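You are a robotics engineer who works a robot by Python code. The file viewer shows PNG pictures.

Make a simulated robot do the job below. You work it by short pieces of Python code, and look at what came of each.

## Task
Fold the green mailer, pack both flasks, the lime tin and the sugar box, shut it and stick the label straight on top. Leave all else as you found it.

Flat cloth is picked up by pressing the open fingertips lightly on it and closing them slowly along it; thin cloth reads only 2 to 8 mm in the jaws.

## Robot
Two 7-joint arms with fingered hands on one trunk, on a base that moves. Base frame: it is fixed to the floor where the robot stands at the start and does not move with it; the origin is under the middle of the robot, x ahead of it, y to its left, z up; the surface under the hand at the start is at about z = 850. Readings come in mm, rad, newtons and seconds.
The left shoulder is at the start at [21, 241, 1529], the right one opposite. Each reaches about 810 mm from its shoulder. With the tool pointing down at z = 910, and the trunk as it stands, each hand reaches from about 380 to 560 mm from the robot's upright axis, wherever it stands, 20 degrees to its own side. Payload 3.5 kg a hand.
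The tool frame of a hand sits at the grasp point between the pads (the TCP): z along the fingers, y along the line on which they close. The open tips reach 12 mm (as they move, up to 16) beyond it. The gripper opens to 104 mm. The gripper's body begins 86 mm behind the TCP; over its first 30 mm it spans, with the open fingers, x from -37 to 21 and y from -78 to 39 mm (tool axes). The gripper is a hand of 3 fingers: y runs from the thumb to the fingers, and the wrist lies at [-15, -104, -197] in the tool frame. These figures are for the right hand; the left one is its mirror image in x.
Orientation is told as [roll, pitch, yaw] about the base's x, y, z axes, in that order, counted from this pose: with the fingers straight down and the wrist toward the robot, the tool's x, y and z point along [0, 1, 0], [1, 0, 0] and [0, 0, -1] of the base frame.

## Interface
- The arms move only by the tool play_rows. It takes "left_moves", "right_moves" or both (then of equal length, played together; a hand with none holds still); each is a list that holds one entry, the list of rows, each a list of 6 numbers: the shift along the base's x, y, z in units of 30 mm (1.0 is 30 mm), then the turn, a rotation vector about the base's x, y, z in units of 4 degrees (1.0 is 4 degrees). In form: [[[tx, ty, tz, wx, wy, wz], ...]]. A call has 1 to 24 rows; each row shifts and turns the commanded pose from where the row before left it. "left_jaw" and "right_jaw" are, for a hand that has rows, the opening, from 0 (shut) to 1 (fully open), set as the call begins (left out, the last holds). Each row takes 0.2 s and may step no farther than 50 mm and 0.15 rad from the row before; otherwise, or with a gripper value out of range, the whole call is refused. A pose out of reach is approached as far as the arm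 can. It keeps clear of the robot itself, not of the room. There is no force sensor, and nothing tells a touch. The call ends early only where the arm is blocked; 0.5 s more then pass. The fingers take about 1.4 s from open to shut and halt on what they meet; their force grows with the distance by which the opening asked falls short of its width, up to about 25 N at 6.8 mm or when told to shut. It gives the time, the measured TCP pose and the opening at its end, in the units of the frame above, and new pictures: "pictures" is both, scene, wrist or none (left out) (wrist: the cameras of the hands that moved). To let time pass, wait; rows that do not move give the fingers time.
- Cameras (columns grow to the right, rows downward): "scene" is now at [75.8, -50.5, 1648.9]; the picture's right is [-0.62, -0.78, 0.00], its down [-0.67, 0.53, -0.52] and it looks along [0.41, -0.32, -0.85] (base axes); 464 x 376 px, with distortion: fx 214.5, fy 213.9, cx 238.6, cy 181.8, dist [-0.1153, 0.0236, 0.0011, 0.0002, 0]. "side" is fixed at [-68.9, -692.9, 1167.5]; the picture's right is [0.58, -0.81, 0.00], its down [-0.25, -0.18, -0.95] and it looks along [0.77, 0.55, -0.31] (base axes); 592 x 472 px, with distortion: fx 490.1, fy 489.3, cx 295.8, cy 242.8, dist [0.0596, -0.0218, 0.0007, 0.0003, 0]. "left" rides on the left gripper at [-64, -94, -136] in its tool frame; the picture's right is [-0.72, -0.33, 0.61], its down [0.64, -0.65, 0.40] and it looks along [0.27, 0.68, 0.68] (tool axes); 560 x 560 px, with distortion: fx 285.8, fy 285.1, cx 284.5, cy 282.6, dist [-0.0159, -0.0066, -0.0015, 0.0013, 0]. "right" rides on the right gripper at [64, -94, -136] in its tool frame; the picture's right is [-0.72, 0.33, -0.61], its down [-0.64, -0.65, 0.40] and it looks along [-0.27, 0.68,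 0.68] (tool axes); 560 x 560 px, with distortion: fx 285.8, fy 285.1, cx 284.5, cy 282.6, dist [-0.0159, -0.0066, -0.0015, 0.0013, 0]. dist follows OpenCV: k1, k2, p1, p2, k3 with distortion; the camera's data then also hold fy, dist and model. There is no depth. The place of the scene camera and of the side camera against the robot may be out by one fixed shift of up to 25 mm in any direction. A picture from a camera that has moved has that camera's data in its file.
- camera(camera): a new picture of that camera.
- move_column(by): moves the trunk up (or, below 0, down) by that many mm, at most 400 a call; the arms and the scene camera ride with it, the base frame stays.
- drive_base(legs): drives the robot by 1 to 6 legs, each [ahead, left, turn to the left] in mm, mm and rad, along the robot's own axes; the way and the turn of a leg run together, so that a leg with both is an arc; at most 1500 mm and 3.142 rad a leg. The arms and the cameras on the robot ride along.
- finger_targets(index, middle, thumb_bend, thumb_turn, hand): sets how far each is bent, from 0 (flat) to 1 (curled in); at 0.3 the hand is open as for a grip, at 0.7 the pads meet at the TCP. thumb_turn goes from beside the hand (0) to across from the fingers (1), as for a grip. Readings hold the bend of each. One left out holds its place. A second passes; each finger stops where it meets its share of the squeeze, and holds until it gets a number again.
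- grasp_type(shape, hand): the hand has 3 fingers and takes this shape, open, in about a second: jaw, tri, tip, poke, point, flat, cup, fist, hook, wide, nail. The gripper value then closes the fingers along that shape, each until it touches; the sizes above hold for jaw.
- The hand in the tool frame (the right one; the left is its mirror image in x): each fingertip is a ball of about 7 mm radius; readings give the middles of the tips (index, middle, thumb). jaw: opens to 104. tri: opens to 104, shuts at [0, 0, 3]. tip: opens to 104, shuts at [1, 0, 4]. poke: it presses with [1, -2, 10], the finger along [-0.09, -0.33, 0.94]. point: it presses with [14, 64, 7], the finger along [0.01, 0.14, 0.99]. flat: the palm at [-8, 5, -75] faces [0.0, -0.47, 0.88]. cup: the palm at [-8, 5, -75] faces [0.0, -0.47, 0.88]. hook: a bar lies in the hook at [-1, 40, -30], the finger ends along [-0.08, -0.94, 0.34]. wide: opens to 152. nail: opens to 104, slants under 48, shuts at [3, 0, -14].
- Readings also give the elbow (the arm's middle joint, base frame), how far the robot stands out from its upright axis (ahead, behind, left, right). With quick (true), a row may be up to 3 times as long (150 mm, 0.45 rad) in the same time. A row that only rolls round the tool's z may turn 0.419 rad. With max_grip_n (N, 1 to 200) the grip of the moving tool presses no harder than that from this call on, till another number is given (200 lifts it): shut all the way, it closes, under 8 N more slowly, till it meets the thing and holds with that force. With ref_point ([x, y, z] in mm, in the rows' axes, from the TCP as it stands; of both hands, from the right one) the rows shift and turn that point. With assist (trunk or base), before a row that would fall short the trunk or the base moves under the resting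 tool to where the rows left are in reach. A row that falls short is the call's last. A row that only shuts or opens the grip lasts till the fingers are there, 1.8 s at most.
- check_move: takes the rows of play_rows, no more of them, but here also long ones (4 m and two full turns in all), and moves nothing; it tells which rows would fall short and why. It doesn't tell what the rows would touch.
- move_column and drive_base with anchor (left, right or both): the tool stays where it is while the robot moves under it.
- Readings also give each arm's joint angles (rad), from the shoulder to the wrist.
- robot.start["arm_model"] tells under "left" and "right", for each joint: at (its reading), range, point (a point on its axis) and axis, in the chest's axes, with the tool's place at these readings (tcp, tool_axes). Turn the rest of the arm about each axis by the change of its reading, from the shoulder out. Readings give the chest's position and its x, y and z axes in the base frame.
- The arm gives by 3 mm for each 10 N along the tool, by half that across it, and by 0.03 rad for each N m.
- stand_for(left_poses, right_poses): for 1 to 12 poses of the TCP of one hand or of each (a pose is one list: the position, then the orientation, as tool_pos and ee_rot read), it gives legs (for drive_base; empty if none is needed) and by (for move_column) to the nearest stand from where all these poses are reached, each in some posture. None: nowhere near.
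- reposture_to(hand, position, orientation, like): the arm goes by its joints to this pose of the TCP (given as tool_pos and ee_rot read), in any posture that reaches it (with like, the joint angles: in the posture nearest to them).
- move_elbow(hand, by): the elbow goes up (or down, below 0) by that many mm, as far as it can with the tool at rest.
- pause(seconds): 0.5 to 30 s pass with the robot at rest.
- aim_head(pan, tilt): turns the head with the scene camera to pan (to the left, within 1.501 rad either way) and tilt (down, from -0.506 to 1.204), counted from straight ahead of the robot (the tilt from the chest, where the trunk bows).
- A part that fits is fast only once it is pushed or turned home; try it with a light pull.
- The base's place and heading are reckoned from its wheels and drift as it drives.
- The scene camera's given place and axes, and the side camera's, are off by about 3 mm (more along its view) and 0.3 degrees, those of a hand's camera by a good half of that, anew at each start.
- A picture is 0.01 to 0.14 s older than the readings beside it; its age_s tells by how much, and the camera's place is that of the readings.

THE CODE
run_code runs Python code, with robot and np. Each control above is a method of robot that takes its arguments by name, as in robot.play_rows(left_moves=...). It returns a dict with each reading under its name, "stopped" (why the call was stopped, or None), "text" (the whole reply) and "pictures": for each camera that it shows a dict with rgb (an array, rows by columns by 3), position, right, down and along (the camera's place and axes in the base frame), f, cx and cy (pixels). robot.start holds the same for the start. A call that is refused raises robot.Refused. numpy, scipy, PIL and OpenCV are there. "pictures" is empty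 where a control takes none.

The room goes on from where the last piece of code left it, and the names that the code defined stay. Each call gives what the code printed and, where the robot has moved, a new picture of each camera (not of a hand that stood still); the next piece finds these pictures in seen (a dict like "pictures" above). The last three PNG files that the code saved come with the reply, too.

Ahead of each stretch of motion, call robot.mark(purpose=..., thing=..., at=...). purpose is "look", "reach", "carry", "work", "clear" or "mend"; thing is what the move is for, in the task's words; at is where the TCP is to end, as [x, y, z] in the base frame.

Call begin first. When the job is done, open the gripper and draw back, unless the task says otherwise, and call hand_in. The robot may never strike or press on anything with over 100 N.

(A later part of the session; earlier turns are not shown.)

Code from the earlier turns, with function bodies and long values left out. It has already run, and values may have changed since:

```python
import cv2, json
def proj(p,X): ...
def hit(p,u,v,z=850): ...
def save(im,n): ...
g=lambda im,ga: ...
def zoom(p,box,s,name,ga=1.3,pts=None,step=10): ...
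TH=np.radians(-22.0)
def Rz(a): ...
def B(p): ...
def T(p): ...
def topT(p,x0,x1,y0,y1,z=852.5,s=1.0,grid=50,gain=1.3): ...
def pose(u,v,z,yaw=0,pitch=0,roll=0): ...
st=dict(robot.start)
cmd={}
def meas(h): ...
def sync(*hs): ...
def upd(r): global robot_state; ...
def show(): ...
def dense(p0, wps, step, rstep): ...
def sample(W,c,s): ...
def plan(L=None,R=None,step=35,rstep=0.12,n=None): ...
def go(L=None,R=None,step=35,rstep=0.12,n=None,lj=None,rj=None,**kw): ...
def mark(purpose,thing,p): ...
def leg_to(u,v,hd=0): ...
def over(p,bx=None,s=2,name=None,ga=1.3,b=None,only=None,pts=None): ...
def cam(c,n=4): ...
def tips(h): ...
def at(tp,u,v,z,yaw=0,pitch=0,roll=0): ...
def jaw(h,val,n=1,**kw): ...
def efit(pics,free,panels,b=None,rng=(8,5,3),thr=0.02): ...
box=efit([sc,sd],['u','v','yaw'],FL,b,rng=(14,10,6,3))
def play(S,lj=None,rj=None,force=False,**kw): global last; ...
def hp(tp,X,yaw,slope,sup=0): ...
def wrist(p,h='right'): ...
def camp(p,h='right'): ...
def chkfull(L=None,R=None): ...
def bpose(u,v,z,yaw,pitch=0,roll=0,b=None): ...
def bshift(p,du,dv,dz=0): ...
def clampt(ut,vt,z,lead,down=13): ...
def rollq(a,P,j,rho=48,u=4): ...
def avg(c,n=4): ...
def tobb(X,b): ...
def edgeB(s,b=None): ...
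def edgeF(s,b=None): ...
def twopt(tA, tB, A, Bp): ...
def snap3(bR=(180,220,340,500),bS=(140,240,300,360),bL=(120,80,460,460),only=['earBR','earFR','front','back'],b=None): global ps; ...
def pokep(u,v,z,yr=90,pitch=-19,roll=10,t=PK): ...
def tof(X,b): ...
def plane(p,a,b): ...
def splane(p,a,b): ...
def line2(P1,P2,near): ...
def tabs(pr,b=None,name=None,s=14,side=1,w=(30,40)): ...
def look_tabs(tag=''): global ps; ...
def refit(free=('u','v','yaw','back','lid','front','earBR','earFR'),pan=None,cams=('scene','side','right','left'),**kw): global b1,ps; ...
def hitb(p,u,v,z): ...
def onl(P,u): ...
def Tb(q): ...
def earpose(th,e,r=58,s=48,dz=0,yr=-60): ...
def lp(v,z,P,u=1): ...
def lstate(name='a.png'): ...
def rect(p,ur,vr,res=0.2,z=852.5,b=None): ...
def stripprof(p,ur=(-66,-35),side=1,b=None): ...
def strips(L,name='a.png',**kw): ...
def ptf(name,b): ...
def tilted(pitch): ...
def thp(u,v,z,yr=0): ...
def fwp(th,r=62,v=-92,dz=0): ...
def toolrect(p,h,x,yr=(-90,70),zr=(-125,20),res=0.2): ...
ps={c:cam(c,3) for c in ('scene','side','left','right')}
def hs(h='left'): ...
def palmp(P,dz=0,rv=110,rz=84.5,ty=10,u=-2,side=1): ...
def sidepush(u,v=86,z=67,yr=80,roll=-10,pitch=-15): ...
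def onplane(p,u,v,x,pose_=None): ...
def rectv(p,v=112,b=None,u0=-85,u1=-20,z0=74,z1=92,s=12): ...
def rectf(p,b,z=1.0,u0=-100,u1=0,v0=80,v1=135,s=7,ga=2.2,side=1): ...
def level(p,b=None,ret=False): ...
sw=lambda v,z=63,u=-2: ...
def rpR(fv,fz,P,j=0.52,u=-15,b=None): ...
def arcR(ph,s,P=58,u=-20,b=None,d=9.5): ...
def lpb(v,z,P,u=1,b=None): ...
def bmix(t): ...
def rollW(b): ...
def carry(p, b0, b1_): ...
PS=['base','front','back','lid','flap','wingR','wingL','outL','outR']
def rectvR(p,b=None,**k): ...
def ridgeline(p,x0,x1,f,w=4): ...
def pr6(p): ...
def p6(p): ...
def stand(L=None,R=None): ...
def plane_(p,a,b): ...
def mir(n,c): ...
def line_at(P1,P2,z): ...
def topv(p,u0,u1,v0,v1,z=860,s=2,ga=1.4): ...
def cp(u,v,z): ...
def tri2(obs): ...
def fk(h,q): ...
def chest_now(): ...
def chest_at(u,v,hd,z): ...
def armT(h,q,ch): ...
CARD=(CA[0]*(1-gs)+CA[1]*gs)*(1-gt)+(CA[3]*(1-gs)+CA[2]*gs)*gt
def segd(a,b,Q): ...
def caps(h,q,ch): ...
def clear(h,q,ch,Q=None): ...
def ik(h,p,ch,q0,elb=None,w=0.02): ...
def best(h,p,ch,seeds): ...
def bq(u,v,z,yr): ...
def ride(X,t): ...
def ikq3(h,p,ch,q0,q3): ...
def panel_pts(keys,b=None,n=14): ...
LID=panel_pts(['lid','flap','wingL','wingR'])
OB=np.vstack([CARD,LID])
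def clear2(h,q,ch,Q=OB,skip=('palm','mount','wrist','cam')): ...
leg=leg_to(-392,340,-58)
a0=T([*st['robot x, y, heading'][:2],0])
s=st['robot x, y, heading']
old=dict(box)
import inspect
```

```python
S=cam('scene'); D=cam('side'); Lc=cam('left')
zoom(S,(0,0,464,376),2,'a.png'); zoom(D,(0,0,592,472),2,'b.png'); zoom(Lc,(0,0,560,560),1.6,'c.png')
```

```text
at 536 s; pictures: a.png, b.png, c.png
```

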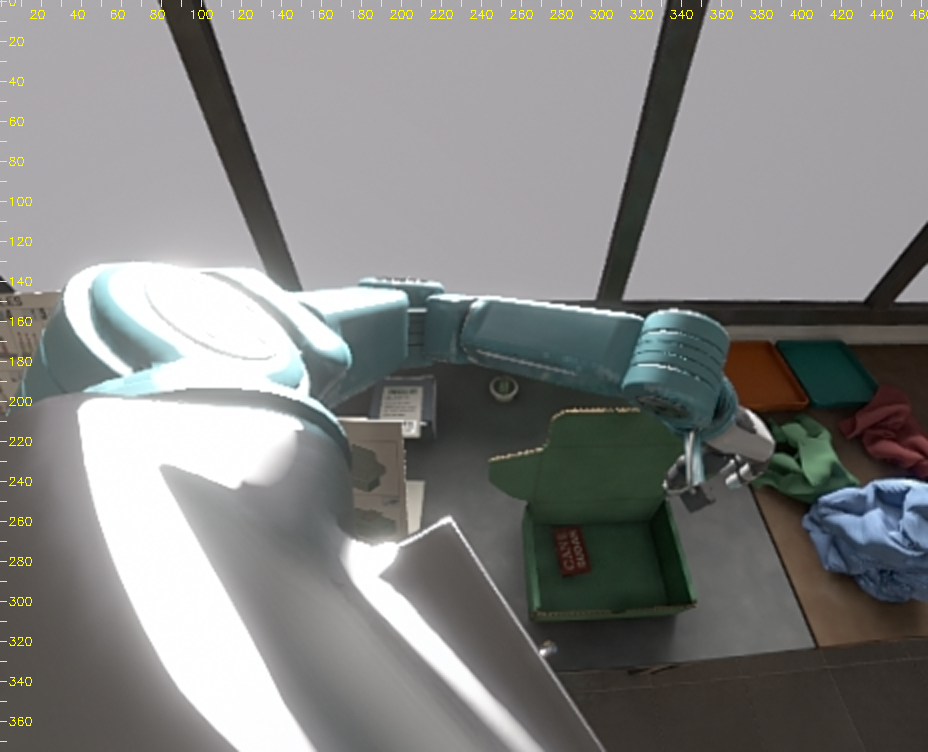

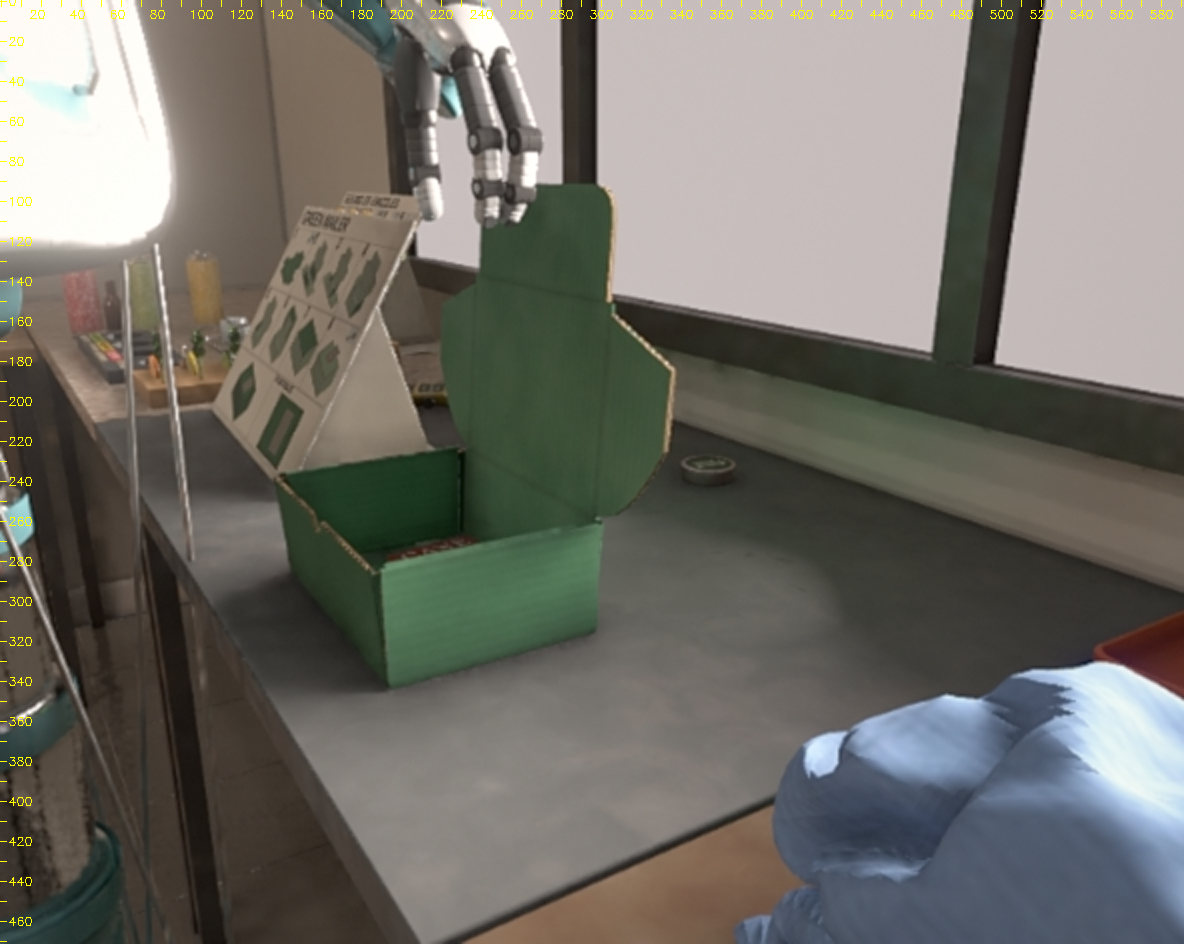

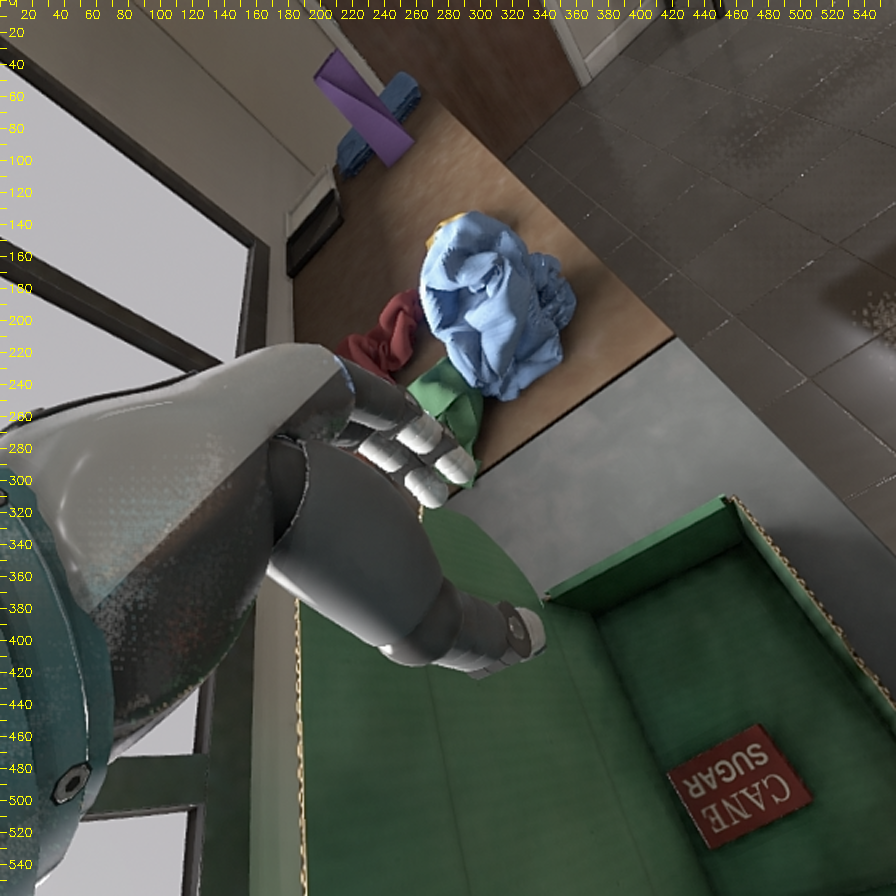

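```python
zoom(S,(230,175,275,215),16,'a.png',step=5)
print(box, ps if 'ps' in globals() else None)
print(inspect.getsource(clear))
print(OB.shape, CARD.shape, LID.shape)
print(st.keys())
ch=chest_now(); print(ch)
P,x,Rt=armT('left',np.array([0.721, 0.696, -0.948, 2.175, 0.6, -1.405, 0.707]),ch); print(np.round(P),x)
```

```text
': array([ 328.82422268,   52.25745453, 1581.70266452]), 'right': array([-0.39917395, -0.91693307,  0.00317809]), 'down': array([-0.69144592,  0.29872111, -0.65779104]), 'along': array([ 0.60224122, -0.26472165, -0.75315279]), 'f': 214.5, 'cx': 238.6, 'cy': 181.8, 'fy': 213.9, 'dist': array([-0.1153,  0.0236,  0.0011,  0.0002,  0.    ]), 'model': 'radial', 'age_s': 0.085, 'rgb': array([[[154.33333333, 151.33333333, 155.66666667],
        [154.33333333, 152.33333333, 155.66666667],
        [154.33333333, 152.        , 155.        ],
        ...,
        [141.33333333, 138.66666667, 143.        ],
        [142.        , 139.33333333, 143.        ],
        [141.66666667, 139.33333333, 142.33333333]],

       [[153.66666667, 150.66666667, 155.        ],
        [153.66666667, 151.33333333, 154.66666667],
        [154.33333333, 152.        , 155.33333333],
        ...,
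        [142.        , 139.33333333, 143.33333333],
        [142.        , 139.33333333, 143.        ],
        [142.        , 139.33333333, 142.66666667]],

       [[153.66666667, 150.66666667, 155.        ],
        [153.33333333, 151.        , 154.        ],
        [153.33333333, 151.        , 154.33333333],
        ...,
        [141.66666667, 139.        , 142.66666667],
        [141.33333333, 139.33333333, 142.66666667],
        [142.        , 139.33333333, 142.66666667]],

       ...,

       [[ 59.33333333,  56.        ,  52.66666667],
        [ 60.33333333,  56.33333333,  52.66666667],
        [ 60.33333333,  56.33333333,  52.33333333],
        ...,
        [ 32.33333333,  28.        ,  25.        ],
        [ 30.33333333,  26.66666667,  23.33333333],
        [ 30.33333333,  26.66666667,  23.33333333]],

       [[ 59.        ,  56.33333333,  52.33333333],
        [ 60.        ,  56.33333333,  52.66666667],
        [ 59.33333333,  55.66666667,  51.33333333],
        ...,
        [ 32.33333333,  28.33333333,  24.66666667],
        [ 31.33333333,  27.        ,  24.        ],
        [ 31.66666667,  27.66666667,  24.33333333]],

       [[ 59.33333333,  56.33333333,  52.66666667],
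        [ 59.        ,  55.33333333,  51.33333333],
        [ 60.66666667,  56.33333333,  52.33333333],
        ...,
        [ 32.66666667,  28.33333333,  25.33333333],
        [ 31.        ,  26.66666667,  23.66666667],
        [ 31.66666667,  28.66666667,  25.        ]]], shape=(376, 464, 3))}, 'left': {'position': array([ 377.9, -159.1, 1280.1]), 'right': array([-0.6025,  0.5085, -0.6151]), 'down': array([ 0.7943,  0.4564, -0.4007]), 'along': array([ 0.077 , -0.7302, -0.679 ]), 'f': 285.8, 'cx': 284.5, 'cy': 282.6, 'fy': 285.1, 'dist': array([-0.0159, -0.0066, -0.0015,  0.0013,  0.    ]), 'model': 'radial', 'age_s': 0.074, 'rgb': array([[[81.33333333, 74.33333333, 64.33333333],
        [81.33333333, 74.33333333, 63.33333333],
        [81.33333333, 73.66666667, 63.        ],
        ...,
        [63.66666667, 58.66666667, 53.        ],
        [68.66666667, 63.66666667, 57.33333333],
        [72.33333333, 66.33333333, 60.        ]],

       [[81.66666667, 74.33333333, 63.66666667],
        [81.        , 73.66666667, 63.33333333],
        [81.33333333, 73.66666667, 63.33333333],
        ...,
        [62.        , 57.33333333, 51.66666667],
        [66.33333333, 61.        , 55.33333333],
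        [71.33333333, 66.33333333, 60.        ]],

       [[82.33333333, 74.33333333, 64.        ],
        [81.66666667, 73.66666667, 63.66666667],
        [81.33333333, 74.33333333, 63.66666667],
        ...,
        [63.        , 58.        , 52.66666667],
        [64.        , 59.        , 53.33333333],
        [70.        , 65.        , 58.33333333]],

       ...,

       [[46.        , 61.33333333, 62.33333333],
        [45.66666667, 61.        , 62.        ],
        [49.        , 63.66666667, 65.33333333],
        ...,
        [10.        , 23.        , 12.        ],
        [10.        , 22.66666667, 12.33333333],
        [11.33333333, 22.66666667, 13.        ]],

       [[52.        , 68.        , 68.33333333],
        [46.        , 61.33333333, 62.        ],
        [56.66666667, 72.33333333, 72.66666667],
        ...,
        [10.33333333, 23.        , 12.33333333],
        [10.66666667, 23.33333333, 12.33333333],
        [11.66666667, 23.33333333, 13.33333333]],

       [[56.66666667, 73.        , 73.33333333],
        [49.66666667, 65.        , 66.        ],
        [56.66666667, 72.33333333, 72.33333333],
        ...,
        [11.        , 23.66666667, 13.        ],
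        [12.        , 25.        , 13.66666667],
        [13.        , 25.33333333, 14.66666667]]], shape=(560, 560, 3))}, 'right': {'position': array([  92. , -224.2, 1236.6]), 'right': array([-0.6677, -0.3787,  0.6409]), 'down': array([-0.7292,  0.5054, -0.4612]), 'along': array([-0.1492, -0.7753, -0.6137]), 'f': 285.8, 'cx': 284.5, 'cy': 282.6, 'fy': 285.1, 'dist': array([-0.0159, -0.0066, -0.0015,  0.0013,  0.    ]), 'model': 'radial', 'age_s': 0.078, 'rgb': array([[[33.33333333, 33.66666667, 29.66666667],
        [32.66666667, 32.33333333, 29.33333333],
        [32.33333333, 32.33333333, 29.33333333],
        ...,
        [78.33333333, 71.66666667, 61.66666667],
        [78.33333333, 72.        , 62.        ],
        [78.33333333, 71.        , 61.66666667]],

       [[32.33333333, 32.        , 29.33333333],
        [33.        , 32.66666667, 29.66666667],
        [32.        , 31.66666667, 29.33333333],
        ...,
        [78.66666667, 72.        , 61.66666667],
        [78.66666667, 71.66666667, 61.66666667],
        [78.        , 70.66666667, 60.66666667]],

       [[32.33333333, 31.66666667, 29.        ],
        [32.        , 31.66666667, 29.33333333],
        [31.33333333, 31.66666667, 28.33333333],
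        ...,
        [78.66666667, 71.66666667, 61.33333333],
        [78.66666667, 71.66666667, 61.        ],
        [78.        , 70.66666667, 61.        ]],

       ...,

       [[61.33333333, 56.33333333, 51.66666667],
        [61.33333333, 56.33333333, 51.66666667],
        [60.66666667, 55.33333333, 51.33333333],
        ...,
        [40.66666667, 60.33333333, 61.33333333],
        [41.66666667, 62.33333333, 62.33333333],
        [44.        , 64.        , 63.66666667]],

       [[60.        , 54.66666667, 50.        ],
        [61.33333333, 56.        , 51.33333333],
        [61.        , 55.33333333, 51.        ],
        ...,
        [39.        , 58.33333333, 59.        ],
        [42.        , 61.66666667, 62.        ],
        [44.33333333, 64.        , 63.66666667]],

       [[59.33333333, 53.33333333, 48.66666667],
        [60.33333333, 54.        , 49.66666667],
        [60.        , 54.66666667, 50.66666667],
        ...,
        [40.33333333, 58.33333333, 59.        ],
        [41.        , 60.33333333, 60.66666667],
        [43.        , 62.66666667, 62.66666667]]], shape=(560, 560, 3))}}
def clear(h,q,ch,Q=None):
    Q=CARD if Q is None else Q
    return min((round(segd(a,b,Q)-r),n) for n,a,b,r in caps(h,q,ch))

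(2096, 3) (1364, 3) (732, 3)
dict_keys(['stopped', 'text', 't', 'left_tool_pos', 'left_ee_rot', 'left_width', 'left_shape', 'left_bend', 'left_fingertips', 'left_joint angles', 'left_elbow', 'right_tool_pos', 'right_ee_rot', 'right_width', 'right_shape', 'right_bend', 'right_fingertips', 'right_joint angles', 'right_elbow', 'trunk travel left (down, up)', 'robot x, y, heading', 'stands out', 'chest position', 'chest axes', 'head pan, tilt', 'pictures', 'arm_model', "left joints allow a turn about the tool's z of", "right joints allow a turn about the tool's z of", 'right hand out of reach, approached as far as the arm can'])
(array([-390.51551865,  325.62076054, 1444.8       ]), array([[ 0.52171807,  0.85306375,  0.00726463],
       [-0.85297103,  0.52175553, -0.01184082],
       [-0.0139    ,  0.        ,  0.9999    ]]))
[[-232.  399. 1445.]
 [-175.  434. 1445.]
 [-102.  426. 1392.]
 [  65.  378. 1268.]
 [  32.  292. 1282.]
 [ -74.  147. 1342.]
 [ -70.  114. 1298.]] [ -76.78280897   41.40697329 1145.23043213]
at 536 s; pictures: a.png
```

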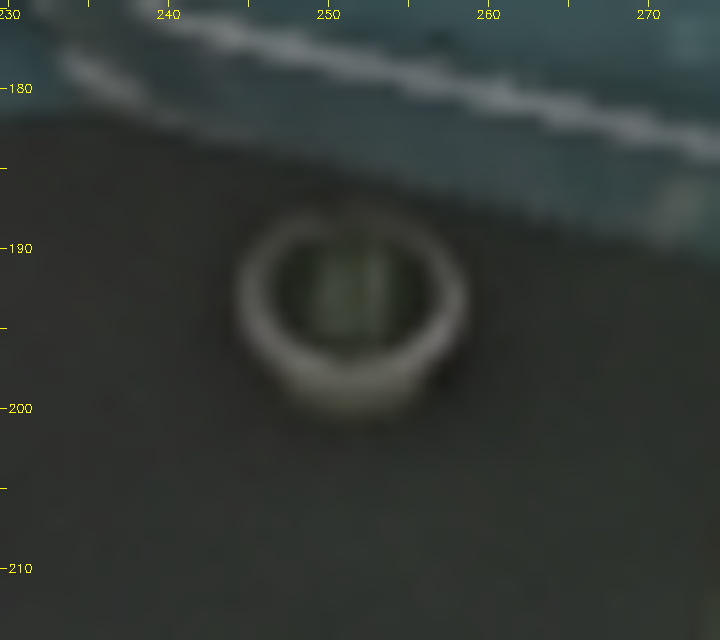

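```python
print(box)
print(T(hit(S,251.5,193,867)))
def qnow(h): return np.array(st[h+'_joint angles'])
def handpts(h,p,w=60):
    sx=-1 if h=='left' else 1
    pts=[]
    for y0,xs in((w/2+7,(6,-11)),(-w/2-8,(0,))):
        for x in xs:
            for z in(3,-20,-45,-70): pts.append([x*sx,y0+np.sign(y0)*(0 if z>0 else 6),z])
    return np.array([T(p[0]+p[1]@np.array(q)) for q in pts])
def pathclear(h,way,ch=None,q3s=(-0.9,-1.3),w=60,Q=None,start=None,verbose=True,step=35):
    ch=ch or chest_now();Q=OB if Q is None else Q
    W,c=dense(start or cmd[h],way,step,0.12);N=int(np.ceil(c[-1]))
    out=[]
    qs={q3:qnow(h) for q3 in q3s}
    for i in range(1,N+1):
        p=sample(W,c,c[-1]*i/N);row=[np.round(T(p[0])).tolist()]
        for q3 in q3s:
            q,e=ikq3(h,p,ch,qs[q3],q3);qs[q3]=q
            row.append((round(e),clear(h,q,ch,Q),round(q[3],2)))
        hp_=handpts(h,p,w);row.append(round(np.min(np.linalg.norm(hp_[:,None]-Q[None],axis=2))-10))
        out.append(row)
        if verbose: print(*row)
    return out
tin=T(hit(S,251.5,193,867))
print('direct over the flap')
way=[pose(-50,100,1190,-84),pose(40,170,1190,-70),pose(200,225,1050,-45),pose(tin[0]-10,tin[1],930,-30)]
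o=pathclear('left',way); print(chkfull(L=way))
print('through the gap')
way=[pose(-70,200,1140,-88),pose(-40,280,1130,-90),pose(30,300,1120,-88),pose(150,270,1060,-60),pose(tin[0]-10,tin[1],930,-30)]
o=pathclear('left',way); print(chkfull(L=way))
```

```text
{'u': -89.00165674998703, 'v': 106.32404961399044, 'yaw': -0.813762758362152, 'z': 852.5, 'front': 89.0533801772789, 'back': 83.38676783661153, 'lid': 3.778287083897699, 'flap': 0.0, 'earFL': 90, 'earBL': 90, 'outL': 88.37564002655535, 'rollL': 90, 'inL': 90, 'wingL': 0.0, 'earFR': 87.58245162955643, 'earBR': 96.98976333902804, 'outR': 89.71584813561192, 'rollR': 10, 'inR': 59.395370311389044, 'wingR': 0.0, 'roll': -0.12712682510361129, 'pitch': 0}
[283.81904988 232.5601408  867.        ]
direct over the flap
[-65.0, 66.0, 1165.0] (0, (84, 'palm'), np.float64(2.27)) (0, (84, 'palm'), np.float64(2.27)) 50
[-53.0, 93.0, 1184.0] (0, (95, 'palm'), np.float64(2.36)) (0, (95, 'palm'), np.float64(2.36)) 45
[-30.0, 115.0, 1190.0] (0, (90, 'palm'), np.float64(2.41)) (0, (90, 'palm'), np.float64(2.41)) 29
[-3.0, 136.0, 1190.0] (0, (85, 'palm'), np.float64(2.42)) (0, (85, 'palm'), np.float64(2.42)) 21
[24.0, 158.0, 1190.0] (0, (87, 'palm'), np.float64(2.43)) (0, (87, 'palm'), np.float64(2.43)) 22
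[51.0, 174.0, 1181.0] (0, (87, 'palm'), np.float64(2.4)) (0, (87, 'palm'), np.float64(2.4)) 27
[76.0, 182.0, 1159.0] (0, (83, 'palm'), np.float64(2.34)) (0, (83, 'palm'), np.float64(2.34)) 41
[101.0, 191.0, 1137.0] (0, (89, 'mount'), np.float64(2.26)) (0, (89, 'mount'), np.float64(2.26)) 64
[126.0, 200.0, 1114.0] (0, (84, 'cam'), np.float64(2.18)) (0, (84, 'cam'), np.float64(2.18)) 86
[152.0, 208.0, 1092.0] (0, (69, 'cam'), np.float64(2.08)) (0, (69, 'cam'), np.float64(2.08)) 110
[177.0, 217.0, 1070.0] (0, (65, 'cam'), np.float64(1.98)) (0, (65, 'cam'), np.float64(1.98)) 131
[201.0, 225.0, 1048.0] (0, (66, 'cam'), np.float64(1.87)) (0, (66, 'cam'), np.float64(1.87)) 151
[219.0, 227.0, 1018.0] (0, (66, 'cam'), np.float64(1.74)) (0, (66, 'cam'), np.float64(1.74)) 167
[238.0, 229.0, 989.0] (0, (77, 'cam'), np.float64(1.6)) (0, (77, 'cam'), np.float64(1.6)) 183
[256.0, 231.0, 959.0] (0, (94, 'cam'), np.float64(1.44)) (0, (94, 'cam'), np.float64(1.44)) 201
[274.0, 233.0, 930.0] (0, (88, 'elbow'), np.float64(1.26)) (0, (109, 'fore'), np.float64(1.26)) 219
every row is in reach
through the gap
[-75.0, 74.0, 1144.0] (0, (77, 'palm'), np.float64(2.28)) (0, (77, 'palm'), np.float64(2.28)) 61
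[-73.0, 108.0, 1143.0] (0, (76, 'palm'), np.float64(2.39)) (0, (76, 'palm'), np.float64(2.39)) 60
[-72.0, 142.0, 1142.0] (1, (74, 'palm'), np.float64(2.48)) (1, (74, 'palm'), np.float64(2.48)) 60
[-71.0, 176.0, 1141.0] (19, (61, 'palm'), np.float64(2.48)) (19, (61, 'palm'), np.float64(2.48)) 60
[-67.0, 209.0, 1139.0] (32, (46, 'palm'), np.float64(2.48)) (32, (46, 'palm'), np.float64(2.48)) 57
[-55.0, 241.0, 1135.0] (35, (34, 'palm'), np.float64(2.48)) (35, (34, 'palm'), np.float64(2.48)) 45
[-43.0, 272.0, 1131.0] (34, (43, 'palm'), np.float64(2.48)) (34, (43, 'palm'), np.float64(2.48)) 44
[-16.0, 287.0, 1127.0] (20, (54, 'palm'), np.float64(2.48)) (20, (54, 'palm'), np.float64(2.48)) 37
[17.0, 296.0, 1122.0] (1, (65, 'palm'), np.float64(2.48)) (1, (65, 'palm'), np.float64(2.48)) 42
[47.0, 296.0, 1112.0] (0, (68, 'palm'), np.float64(2.4)) (0, (68, 'palm'), np.float64(2.4)) 51
[76.0, 289.0, 1097.0] (0, (76, 'palm'), np.float64(2.31)) (0, (76, 'palm'), np.float64(2.31)) 66
[104.0, 281.0, 1083.0] (0, (93, 'mount'), np.float64(2.22)) (0, (93, 'mount'), np.float64(2.22)) 80
[133.0, 274.0, 1069.0] (0, (98, 'mount'), np.float64(2.12)) (0, (98, 'mount'), np.float64(2.12)) 101
[159.0, 267.0, 1050.0] (0, (100, 'cam'), np.float64(2.02)) (0, (100, 'cam'), np.float64(2.02)) 121
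[182.0, 260.0, 1026.0] (0, (87, 'cam'), np.float64(1.9)) (0, (87, 'cam'), np.float64(1.9)) 137
[205.0, 253.0, 1002.0] (0, (77, 'cam'), np.float64(1.76)) (0, (77, 'cam'), np.float64(1.76)) 156
[228.0, 246.0, 978.0] (0, (80, 'cam'), np.float64(1.62)) (0, (80, 'cam'), np.float64(1.62)) 175
[251.0, 239.0, 954.0] (0, (93, 'cam'), np.float64(1.45)) (0, (93, 'cam'), np.float64(1.45)) 197
[274.0, 233.0, 930.0] (0, (88, 'elbow'), np.float64(1.26)) (0, (109, 'fore'), np.float64(1.26)) 219
left hand would fall short: row 1, 2, 3 (row 1: joint 4 at its end (1 is at the shoulder); short by 52.0 mm and 0.017 rad; another posture of the arm reaches the last pose; with assist the robot looks for a place from which the rows are in reach)
at 536 s; pictures: scene, side
```

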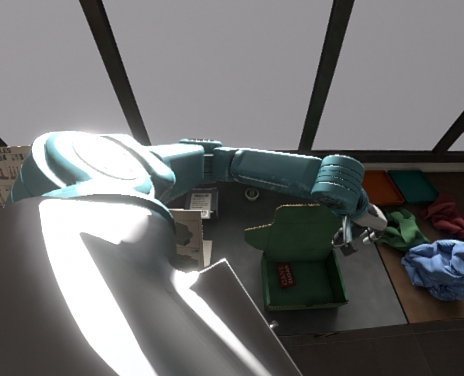

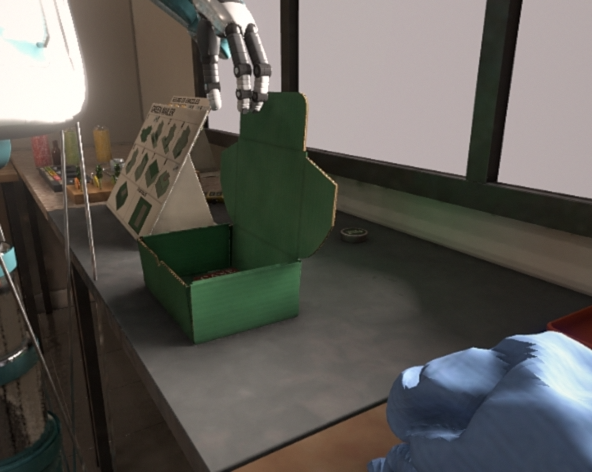

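```python
way=[pose(-55,75,1192,-80),pose(45,140,1194,-66),pose(200,215,1050,-45),pose(tin[0]-4,tin[1],925,-30)]
o=pathclear('left',way,verbose=False); print(min(r[-1] for r in o), min(r[1][1] for r in o), max(r[1][2] for r in o))
mark('reach','lime tin',pose(tin[0],tin[1],863,-30))
go(L=way,lj=0.76); show()
Lc=cam('left'); zoom(Lc,(0,0,560,560),1.6,'c.png',pts=B(np.array([[tin[0]+27*np.cos(a),tin[1]+27*np.sin(a),867] for a in np.linspace(0,6.28,13)])))
```

```text
24 (59, 'cam') 2.36
left T [280.  232.4 924. ] ypr [-30.3   0.   -0.1] err [ 0.2 -0.1 -1. ] 0.3 w 80.2 jaw [0.39, 0.4, 0.39, 0.99] 
    tips [[317.4, 203.4, 919.6], [326.1, 218.6, 920.2], [238.4, 257.3, 921.7]] elbow [  63.  497. 1272.] q [0.298, 0.963, -0.733, 1.196, 0.475, -0.572, 1.009]
right T [-391.8 -165.8 1109.5] ypr [-59.   -5.2   0. ] err [-1.  -0.3 -1.6] 0.1 w 32.8 jaw [0.58, 0.58, 0.57, 1.0] 
    tips [[-375.1, -181.7, 1107.6], [-389.3, -191.7, 1107.9], [-404.4, -145.4, 1104.4]] elbow [-740.  -14. 1274.] q [0.372, 0.953, -0.705, 2.203, 0.36, -1.267, 0.974]
t 540.6 chest [-390.6  324.7 1445.5] out [497.0, 240.0, 576.0, 551.0]
at 541 s; pictures: scene, left, side, c.png
```

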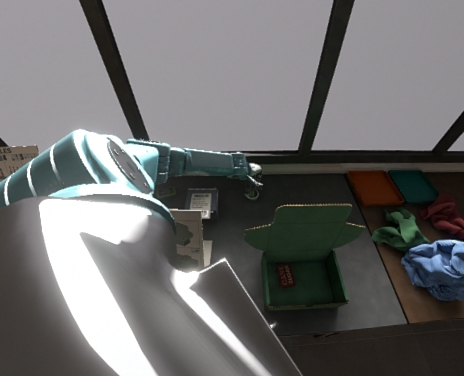

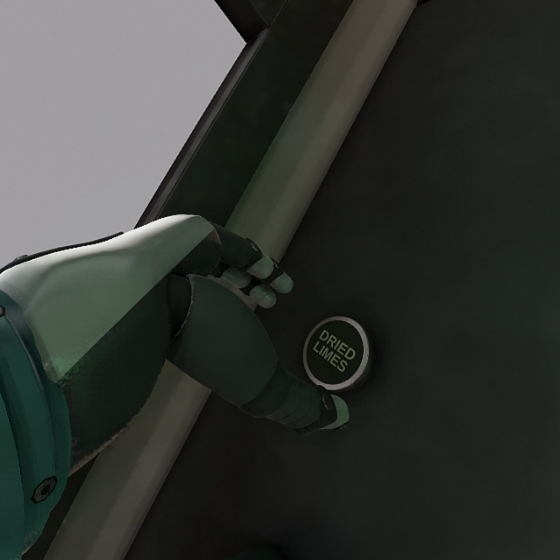

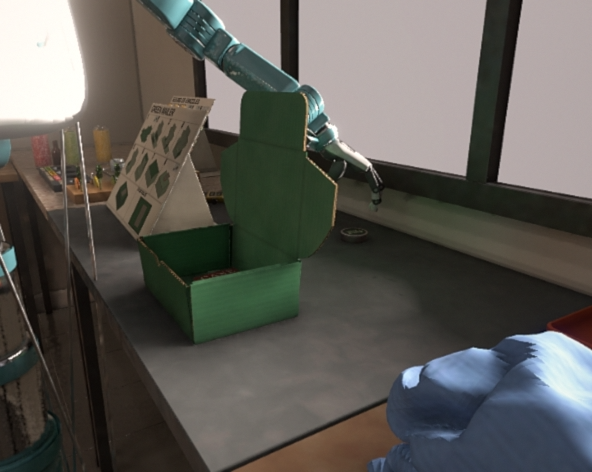

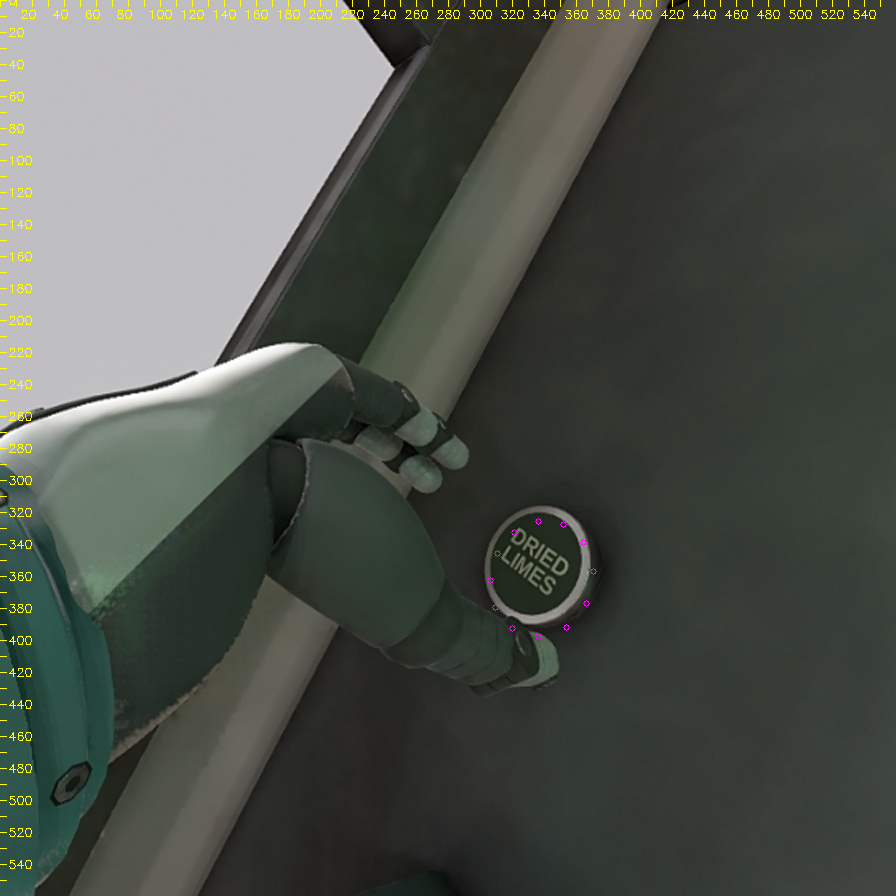

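```python
zoom(Lc,(285,300,395,410),8,'c.png')
S2=cam('scene'); zoom(S2,(140,165,230,230),10,'a.png',ga=1.8)
for z in(864,867,870,873): print(z,T(hit(Lc,336.3,353.5,z)), np.linalg.norm(hit(Lc,303,353.5,z)-hit(Lc,369.5,353.5,z)))
print(T(tri2([(Lc,336.3,353.5),(S,251.5,193)])[0]) if isinstance(tri2([(Lc,336.3,353.5),(S,251.5,193)]),tuple) else T(tri2([(Lc,336.3,353.5),(S,251.5,193)])))
```

```text
864 [287.66646526 228.51865268 864.        ] 58.32785748414987
867 [285.82190109 228.43767716 867.        ] 57.438261284594866
870 [283.97733692 228.35670164 870.        ] 56.54866508503998
873 [282.13277276 228.27572611 873.        ] 55.659068885484984
[-369.22905379  457.92898558  845.7       ]
at 541 s; pictures: c.png, a.png
```

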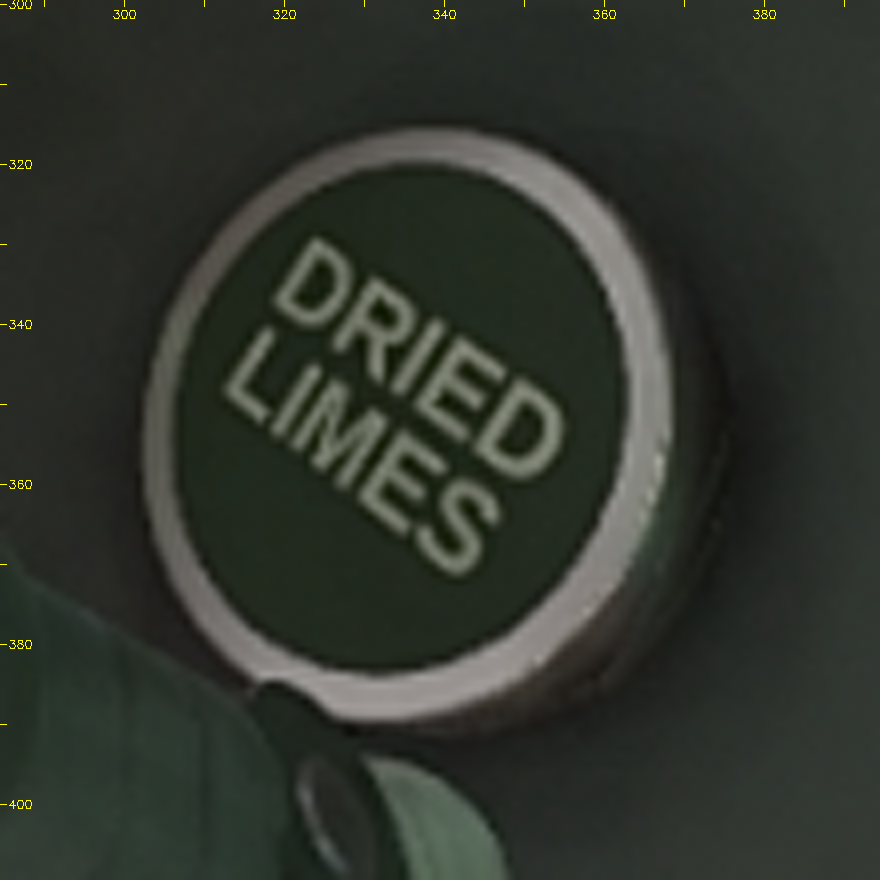

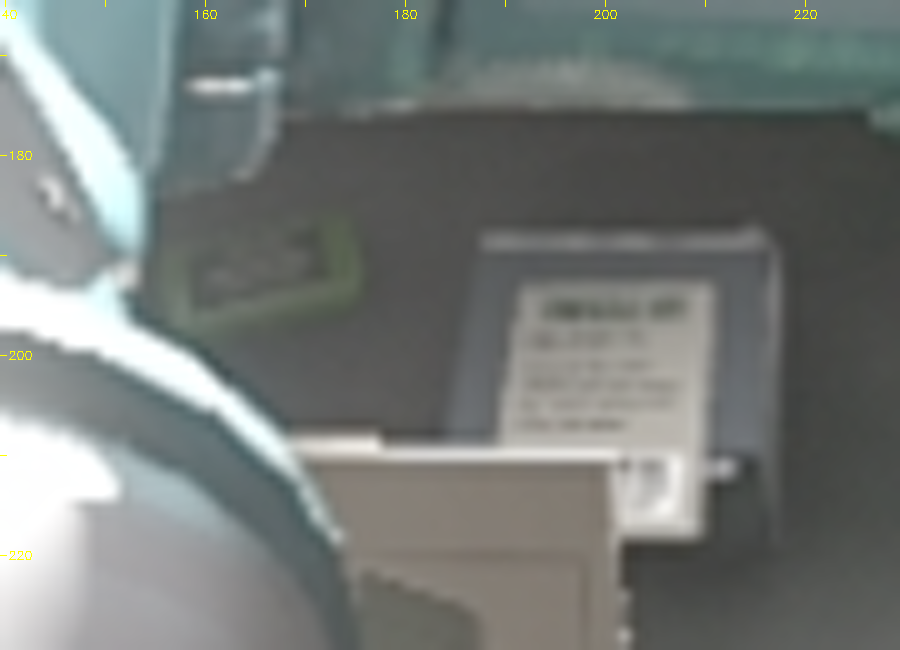

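```python
tin=T(hit(Lc,335.3,352.6,868)); print(tin)
pg=at([1.5,0,0],tin[0],tin[1],865,-30)
mark('reach','lime tin',pg)
go(L=[at([1.5,0,0],tin[0],tin[1],890,-30),pg],step=22); hs('left')
jaw('left',0,n=2,max_grip_n=10); show()
```

```text
[286.32418881 228.17248218 868.        ]
left TCP box [373.  126.9  11.7] err [ 0.1  1.1 -1.8] ang 0.3 bend [0.39, 0.4, 0.39, 0.99] w 80.2
   tips box [[410.7, 98.5, 7.3], [419.3, 113.7, 7.9], [331.0, 151.2, 9.4]] tool [[-6.2, 46.9, 4.4], [11.3, 46.8, 3.8], [0.5, -48.5, 2.3]]
left T [285.8 228.3 863.3] ypr [-30.3   0.   -0.1] err [ 0.2  1.4 -1.7] 0.3 w 50.5 jaw [0.52, 0.52, 0.49, 1.0] 
    tips [[308.5, 207.9, 859.1], [318.2, 222.0, 859.5], [254.2, 245.8, 860.7]] elbow [  45.  445. 1237.] q [0.403, 0.766, -0.794, 0.803, 0.515, -0.374, 0.864]
right T [-391.8 -165.8 1109.5] ypr [-59.   -5.2   0. ] err [-1.  -0.3 -1.6] 0.1 w 32.8 jaw [0.58, 0.58, 0.57, 1.0] 
    tips [[-375.1, -181.7, 1107.6], [-389.3, -191.7, 1107.9], [-404.4, -145.4, 1104.4]] elbow [-738.  -13. 1276.] q [0.372, 0.953, -0.705, 2.203, 0.36, -1.267, 0.974]
t 543.6 chest [-390.5  324.8 1445.5] out [497.0, 240.0, 575.0, 551.0]
at 544 s; pictures: scene, left, side
```

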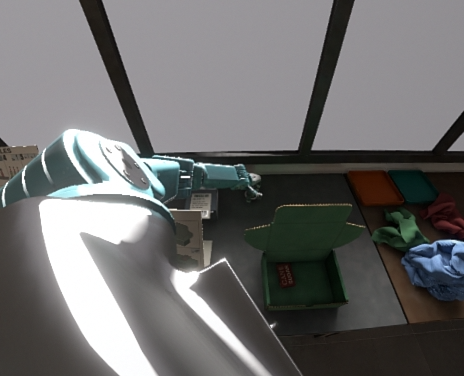

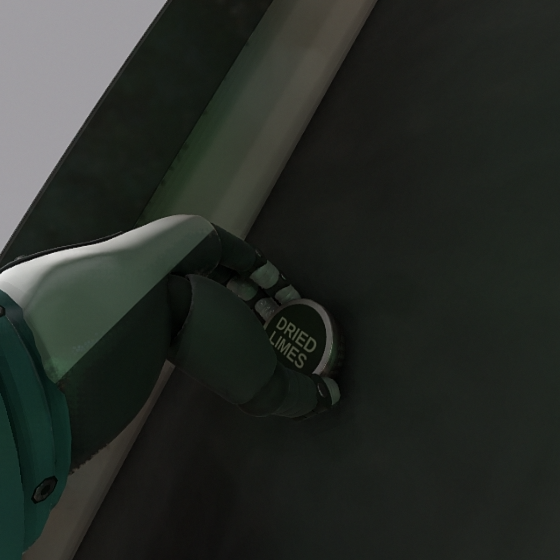

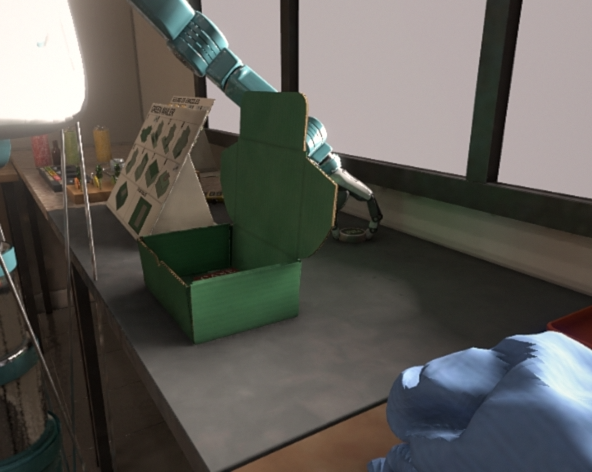

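```python
def bxy(u,v): 
    q=Rz(np.radians(box['yaw']))@np.array([u,v,0.]);return q[0]+box['u'],q[1]+box['v']
for yr in(-65,-75,-85):
    print('yaw',yr)
    way=[pose(280,228,920,-32),pose(200,205,1060,-48),pose(60,135,1198,-66),pose(-55,75,1198,-78),bq(-20,-20,1100,yr),bq(-39,6,1000,yr),bq(-39,6,866,yr)]
    o=pathclear('left',way,w=52,q3s=(-0.7,-1.0,-1.3),verbose=False)
    for r in o[10:]: print(*r)
    print(chkfull(L=way))
```

```text
yaw -65
[89.0, 149.0, 1170.0] (0, (101, 'palm'), np.float64(2.25)) (0, (101, 'palm'), np.float64(2.25)) (0, (101, 'palm'), np.float64(2.25)) 51
[65.0, 138.0, 1193.0] (0, (105, 'palm'), np.float64(2.29)) (0, (105, 'palm'), np.float64(2.29)) (0, (105, 'palm'), np.float64(2.29)) 41
[36.0, 122.0, 1198.0] (0, (98, 'palm'), np.float64(2.32)) (0, (98, 'palm'), np.float64(2.32)) (0, (98, 'palm'), np.float64(2.32)) 30
[5.0, 106.0, 1198.0] (0, (93, 'palm'), np.float64(2.34)) (0, (93, 'palm'), np.float64(2.34)) (0, (93, 'palm'), np.float64(2.34)) 28
[-26.0, 90.0, 1198.0] (0, (96, 'palm'), np.float64(2.34)) (0, (96, 'palm'), np.float64(2.34)) (0, (96, 'palm'), np.float64(2.34)) 32
[-56.0, 75.0, 1196.0] (0, (103, 'elbow'), np.float64(2.34)) (0, (105, 'palm'), np.float64(2.34)) (0, (105, 'palm'), np.float64(2.34)) 51
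[-73.0, 79.0, 1166.0] (0, (69, 'elbow'), np.float64(2.35)) (0, (88, 'palm'), np.float64(2.35)) (0, (88, 'palm'), np.float64(2.35)) 54
[-90.0, 82.0, 1135.0] (0, (49, 'elbow'), np.float64(2.34)) (0, (80, 'palm'), np.float64(2.34)) (0, (80, 'palm'), np.float64(2.34)) 67
[-107.0, 86.0, 1105.0] (0, (55, 'elbow'), np.float64(2.31)) (0, (64, 'elbow'), np.float64(2.31)) (0, (82, 'palm'), np.float64(2.31)) 80
[-115.0, 94.0, 1072.0] (0, (67, 'elbow'), np.float64(2.27)) (0, (52, 'elbow'), np.float64(2.27)) (0, (85, 'palm'), np.float64(2.27)) 86
[-121.0, 103.0, 1039.0] (0, (77, 'elbow'), np.float64(2.22)) (0, (48, 'elbow'), np.float64(2.22)) (0, (72, 'elbow'), np.float64(2.22)) 91
[-127.0, 111.0, 1005.0] (0, (88, 'elbow'), np.float64(2.15)) (0, (48, 'elbow'), np.float64(2.15)) (0, (58, 'elbow'), np.float64(2.15)) 97
[-128.0, 113.0, 971.0] (0, (94, 'elbow'), np.float64(2.04)) (0, (51, 'elbow'), np.float64(2.04)) (0, (50, 'elbow'), np.float64(2.04)) 96
[-128.0, 113.0, 936.0] (0, (93, 'palm'), np.float64(1.91)) (0, (56, 'elbow'), np.float64(1.91)) (0, (44, 'elbow'), np.float64(1.91)) 94
[-128.0, 113.0, 901.0] (0, (91, 'palm'), np.float64(1.78)) (0, (61, 'elbow'), np.float64(1.78)) (0, (42, 'elbow'), np.float64(1.78)) 92
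[-128.0, 113.0, 866.0] (0, (89, 'palm'), np.float64(1.63)) (0, (62, 'elbow'), np.float64(1.63)) (0, (43, 'elbow'), np.float64(1.63)) 92
every row is in reach
yaw -75
[89.0, 149.0, 1170.0] (0, (101, 'palm'), np.float64(2.25)) (0, (101, 'palm'), np.float64(2.25)) (0, (101, 'palm'), np.float64(2.25)) 51
[65.0, 138.0, 1193.0] (0, (105, 'palm'), np.float64(2.29)) (0, (105, 'palm'), np.float64(2.29)) (0, (105, 'palm'), np.float64(2.29)) 41
[36.0, 122.0, 1198.0] (0, (98, 'palm'), np.float64(2.32)) (0, (98, 'palm'), np.float64(2.32)) (0, (98, 'palm'), np.float64(2.32)) 30
[5.0, 106.0, 1198.0] (0, (93, 'palm'), np.float64(2.34)) (0, (93, 'palm'), np.float64(2.34)) (0, (93, 'palm'), np.float64(2.34)) 28
[-26.0, 90.0, 1198.0] (0, (96, 'palm'), np.float64(2.34)) (0, (96, 'palm'), np.float64(2.34)) (0, (96, 'palm'), np.float64(2.34)) 32
[-56.0, 75.0, 1196.0] (0, (103, 'elbow'), np.float64(2.34)) (0, (105, 'palm'), np.float64(2.34)) (0, (105, 'palm'), np.float64(2.34)) 51
[-73.0, 79.0, 1166.0] (0, (74, 'elbow'), np.float64(2.35)) (0, (89, 'palm'), np.float64(2.35)) (0, (89, 'palm'), np.float64(2.35)) 56
[-90.0, 82.0, 1135.0] (0, (53, 'elbow'), np.float64(2.34)) (0, (81, 'palm'), np.float64(2.34)) (0, (81, 'palm'), np.float64(2.34)) 71
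[-107.0, 86.0, 1105.0] (0, (48, 'elbow'), np.float64(2.31)) (0, (75, 'elbow'), np.float64(2.31)) (0, (85, 'palm'), np.float64(2.31)) 85
[-115.0, 94.0, 1072.0] (0, (53, 'elbow'), np.float64(2.27)) (0, (60, 'elbow'), np.float64(2.27)) (0, (89, 'palm'), np.float64(2.27)) 92
[-121.0, 103.0, 1039.0] (0, (63, 'elbow'), np.float64(2.22)) (0, (52, 'elbow'), np.float64(2.22)) (0, (80, 'elbow'), np.float64(2.22)) 97
[-127.0, 111.0, 1005.0] (0, (73, 'elbow'), np.float64(2.15)) (0, (49, 'elbow'), np.float64(2.15)) (0, (63, 'elbow'), np.float64(2.15)) 102
[-128.0, 113.0, 971.0] (0, (81, 'elbow'), np.float64(2.04)) (0, (49, 'elbow'), np.float64(2.04)) (0, (51, 'elbow'), np.float64(2.04)) 101
[-128.0, 113.0, 936.0] (0, (81, 'elbow'), np.float64(1.92)) (0, (50, 'elbow'), np.float64(1.92)) (0, (42, 'elbow'), np.float64(1.92)) 99
[-128.0, 113.0, 901.0] (0, (80, 'elbow'), np.float64(1.78)) (0, (51, 'elbow'), np.float64(1.78)) (0, (37, 'elbow'), np.float64(1.78)) 98
[-128.0, 113.0, 866.0] (0, (78, 'elbow'), np.float64(1.63)) (0, (51, 'elbow'), np.float64(1.63)) (0, (36, 'elbow'), np.float64(1.63)) 98
every row is in reach
yaw -85
[89.0, 149.0, 1170.0] (0, (101, 'palm'), np.float64(2.25)) (0, (101, 'palm'), np.float64(2.25)) (0, (101, 'palm'), np.float64(2.25)) 51
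[65.0, 138.0, 1193.0] (0, (105, 'palm'), np.float64(2.29)) (0, (105, 'palm'), np.float64(2.29)) (0, (105, 'palm'), np.float64(2.29)) 41
[36.0, 122.0, 1198.0] (0, (98, 'palm'), np.float64(2.32)) (0, (98, 'palm'), np.float64(2.32)) (0, (98, 'palm'), np.float64(2.32)) 30
[5.0, 106.0, 1198.0] (0, (93, 'palm'), np.float64(2.34)) (0, (93, 'palm'), np.float64(2.34)) (0, (93, 'palm'), np.float64(2.34)) 28
[-26.0, 90.0, 1198.0] (0, (96, 'palm'), np.float64(2.34)) (0, (96, 'palm'), np.float64(2.34)) (0, (96, 'palm'), np.float64(2.34)) 32
[-56.0, 75.0, 1196.0] (0, (103, 'elbow'), np.float64(2.34)) (0, (105, 'palm'), np.float64(2.34)) (0, (105, 'palm'), np.float64(2.34)) 51
[-73.0, 79.0, 1166.0] (0, (78, 'elbow'), np.float64(2.34)) (0, (89, 'palm'), np.float64(2.34)) (0, (89, 'palm'), np.float64(2.34)) 58
[-90.0, 82.0, 1135.0] (0, (59, 'elbow'), np.float64(2.33)) (0, (83, 'palm'), np.float64(2.33)) (0, (83, 'palm'), np.float64(2.33)) 74
[-107.0, 86.0, 1105.0] (0, (48, 'elbow'), np.float64(2.3)) (0, (88, 'elbow'), np.float64(2.3)) (0, (88, 'palm'), np.float64(2.3)) 91
[-115.0, 94.0, 1072.0] (0, (48, 'elbow'), np.float64(2.26)) (0, (71, 'elbow'), np.float64(2.26)) (0, (83, 'mount'), np.float64(2.26)) 98
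[-121.0, 103.0, 1039.0] (0, (53, 'elbow'), np.float64(2.21)) (0, (60, 'elbow'), np.float64(2.21)) (0, (84, 'mount'), np.float64(2.21)) 103
[-127.0, 111.0, 1005.0] (0, (61, 'elbow'), np.float64(2.14)) (0, (52, 'elbow'), np.float64(2.14)) (0, (67, 'elbow'), np.float64(2.14)) 109
[-128.0, 113.0, 971.0] (0, (69, 'elbow'), np.float64(2.03)) (0, (46, 'elbow'), np.float64(2.03)) (0, (52, 'elbow'), np.float64(2.03)) 106
[-128.0, 113.0, 936.0] (0, (68, 'elbow'), np.float64(1.91)) (0, (42, 'elbow'), np.float64(1.91)) (0, (40, 'elbow'), np.float64(1.91)) 105
[-128.0, 113.0, 901.0] (0, (67, 'elbow'), np.float64(1.77)) (0, (42, 'elbow'), np.float64(1.77)) (0, (32, 'elbow'), np.float64(1.77)) 104
[-128.0, 113.0, 866.0] (0, (66, 'elbow'), np.float64(1.62)) (0, (41, 'elbow'), np.float64(1.62)) (0, (30, 'elbow'), np.float64(1.62)) 104
every row is in reach
at 544 s; pictures: scene, side
```

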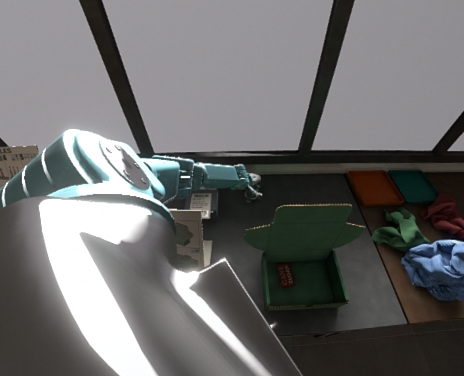

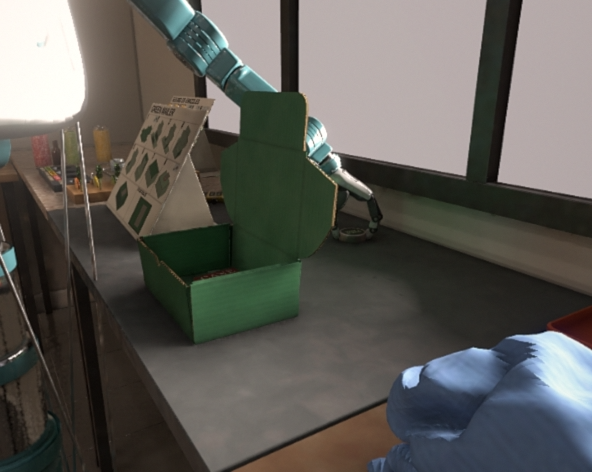

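```python
mark('carry','lime tin',bq(-39,6,866,-80))
way=[pose(280,228,920,-32),pose(200,205,1060,-48),pose(60,135,1198,-66),pose(-55,75,1198,-78),bq(-20,-20,1100,-80),bq(-37,4,1000,-80),bq(-38,6,950,-80)]
go(L=way); show()
Lc=cam('left'); over(Lc,s=1.6,name='c.png',only=['base','front','back','outL','outR','lid'])
```

```text
left T [-130.3  113.1  950.6] ypr [-80.6   0.2  -0.2] err [-3.4  0.3  0.6] 0.3 w 48.1 jaw [0.53, 0.52, 0.5, 1.0] 
    tips [[-132.0, 83.7, 946.7], [-113.6, 85.7, 946.8], [-137.0, 148.6, 948.1]] elbow [  13.  451. 1204.] q [0.307, 0.681, -1.182, 1.97, 0.014, -1.016, 0.948]
right T [-391.9 -165.8 1109.7] ypr [-59.   -5.2   0. ] err [-1.1 -0.2 -1.4] 0.1 w 32.8 jaw [0.58, 0.58, 0.57, 1.0] 
    tips [[-375.2, -181.6, 1107.8], [-389.5, -191.7, 1108.1], [-404.6, -145.3, 1104.6]] elbow [-740.  -14. 1273.] q [0.375, 0.953, -0.703, 2.206, 0.363, -1.269, 0.974]
t 548.9 chest [-391.3  325.1 1444.3] out [480.0, 240.0, 479.0, 551.0]
at 549 s; pictures: scene, left, side, c.png
```

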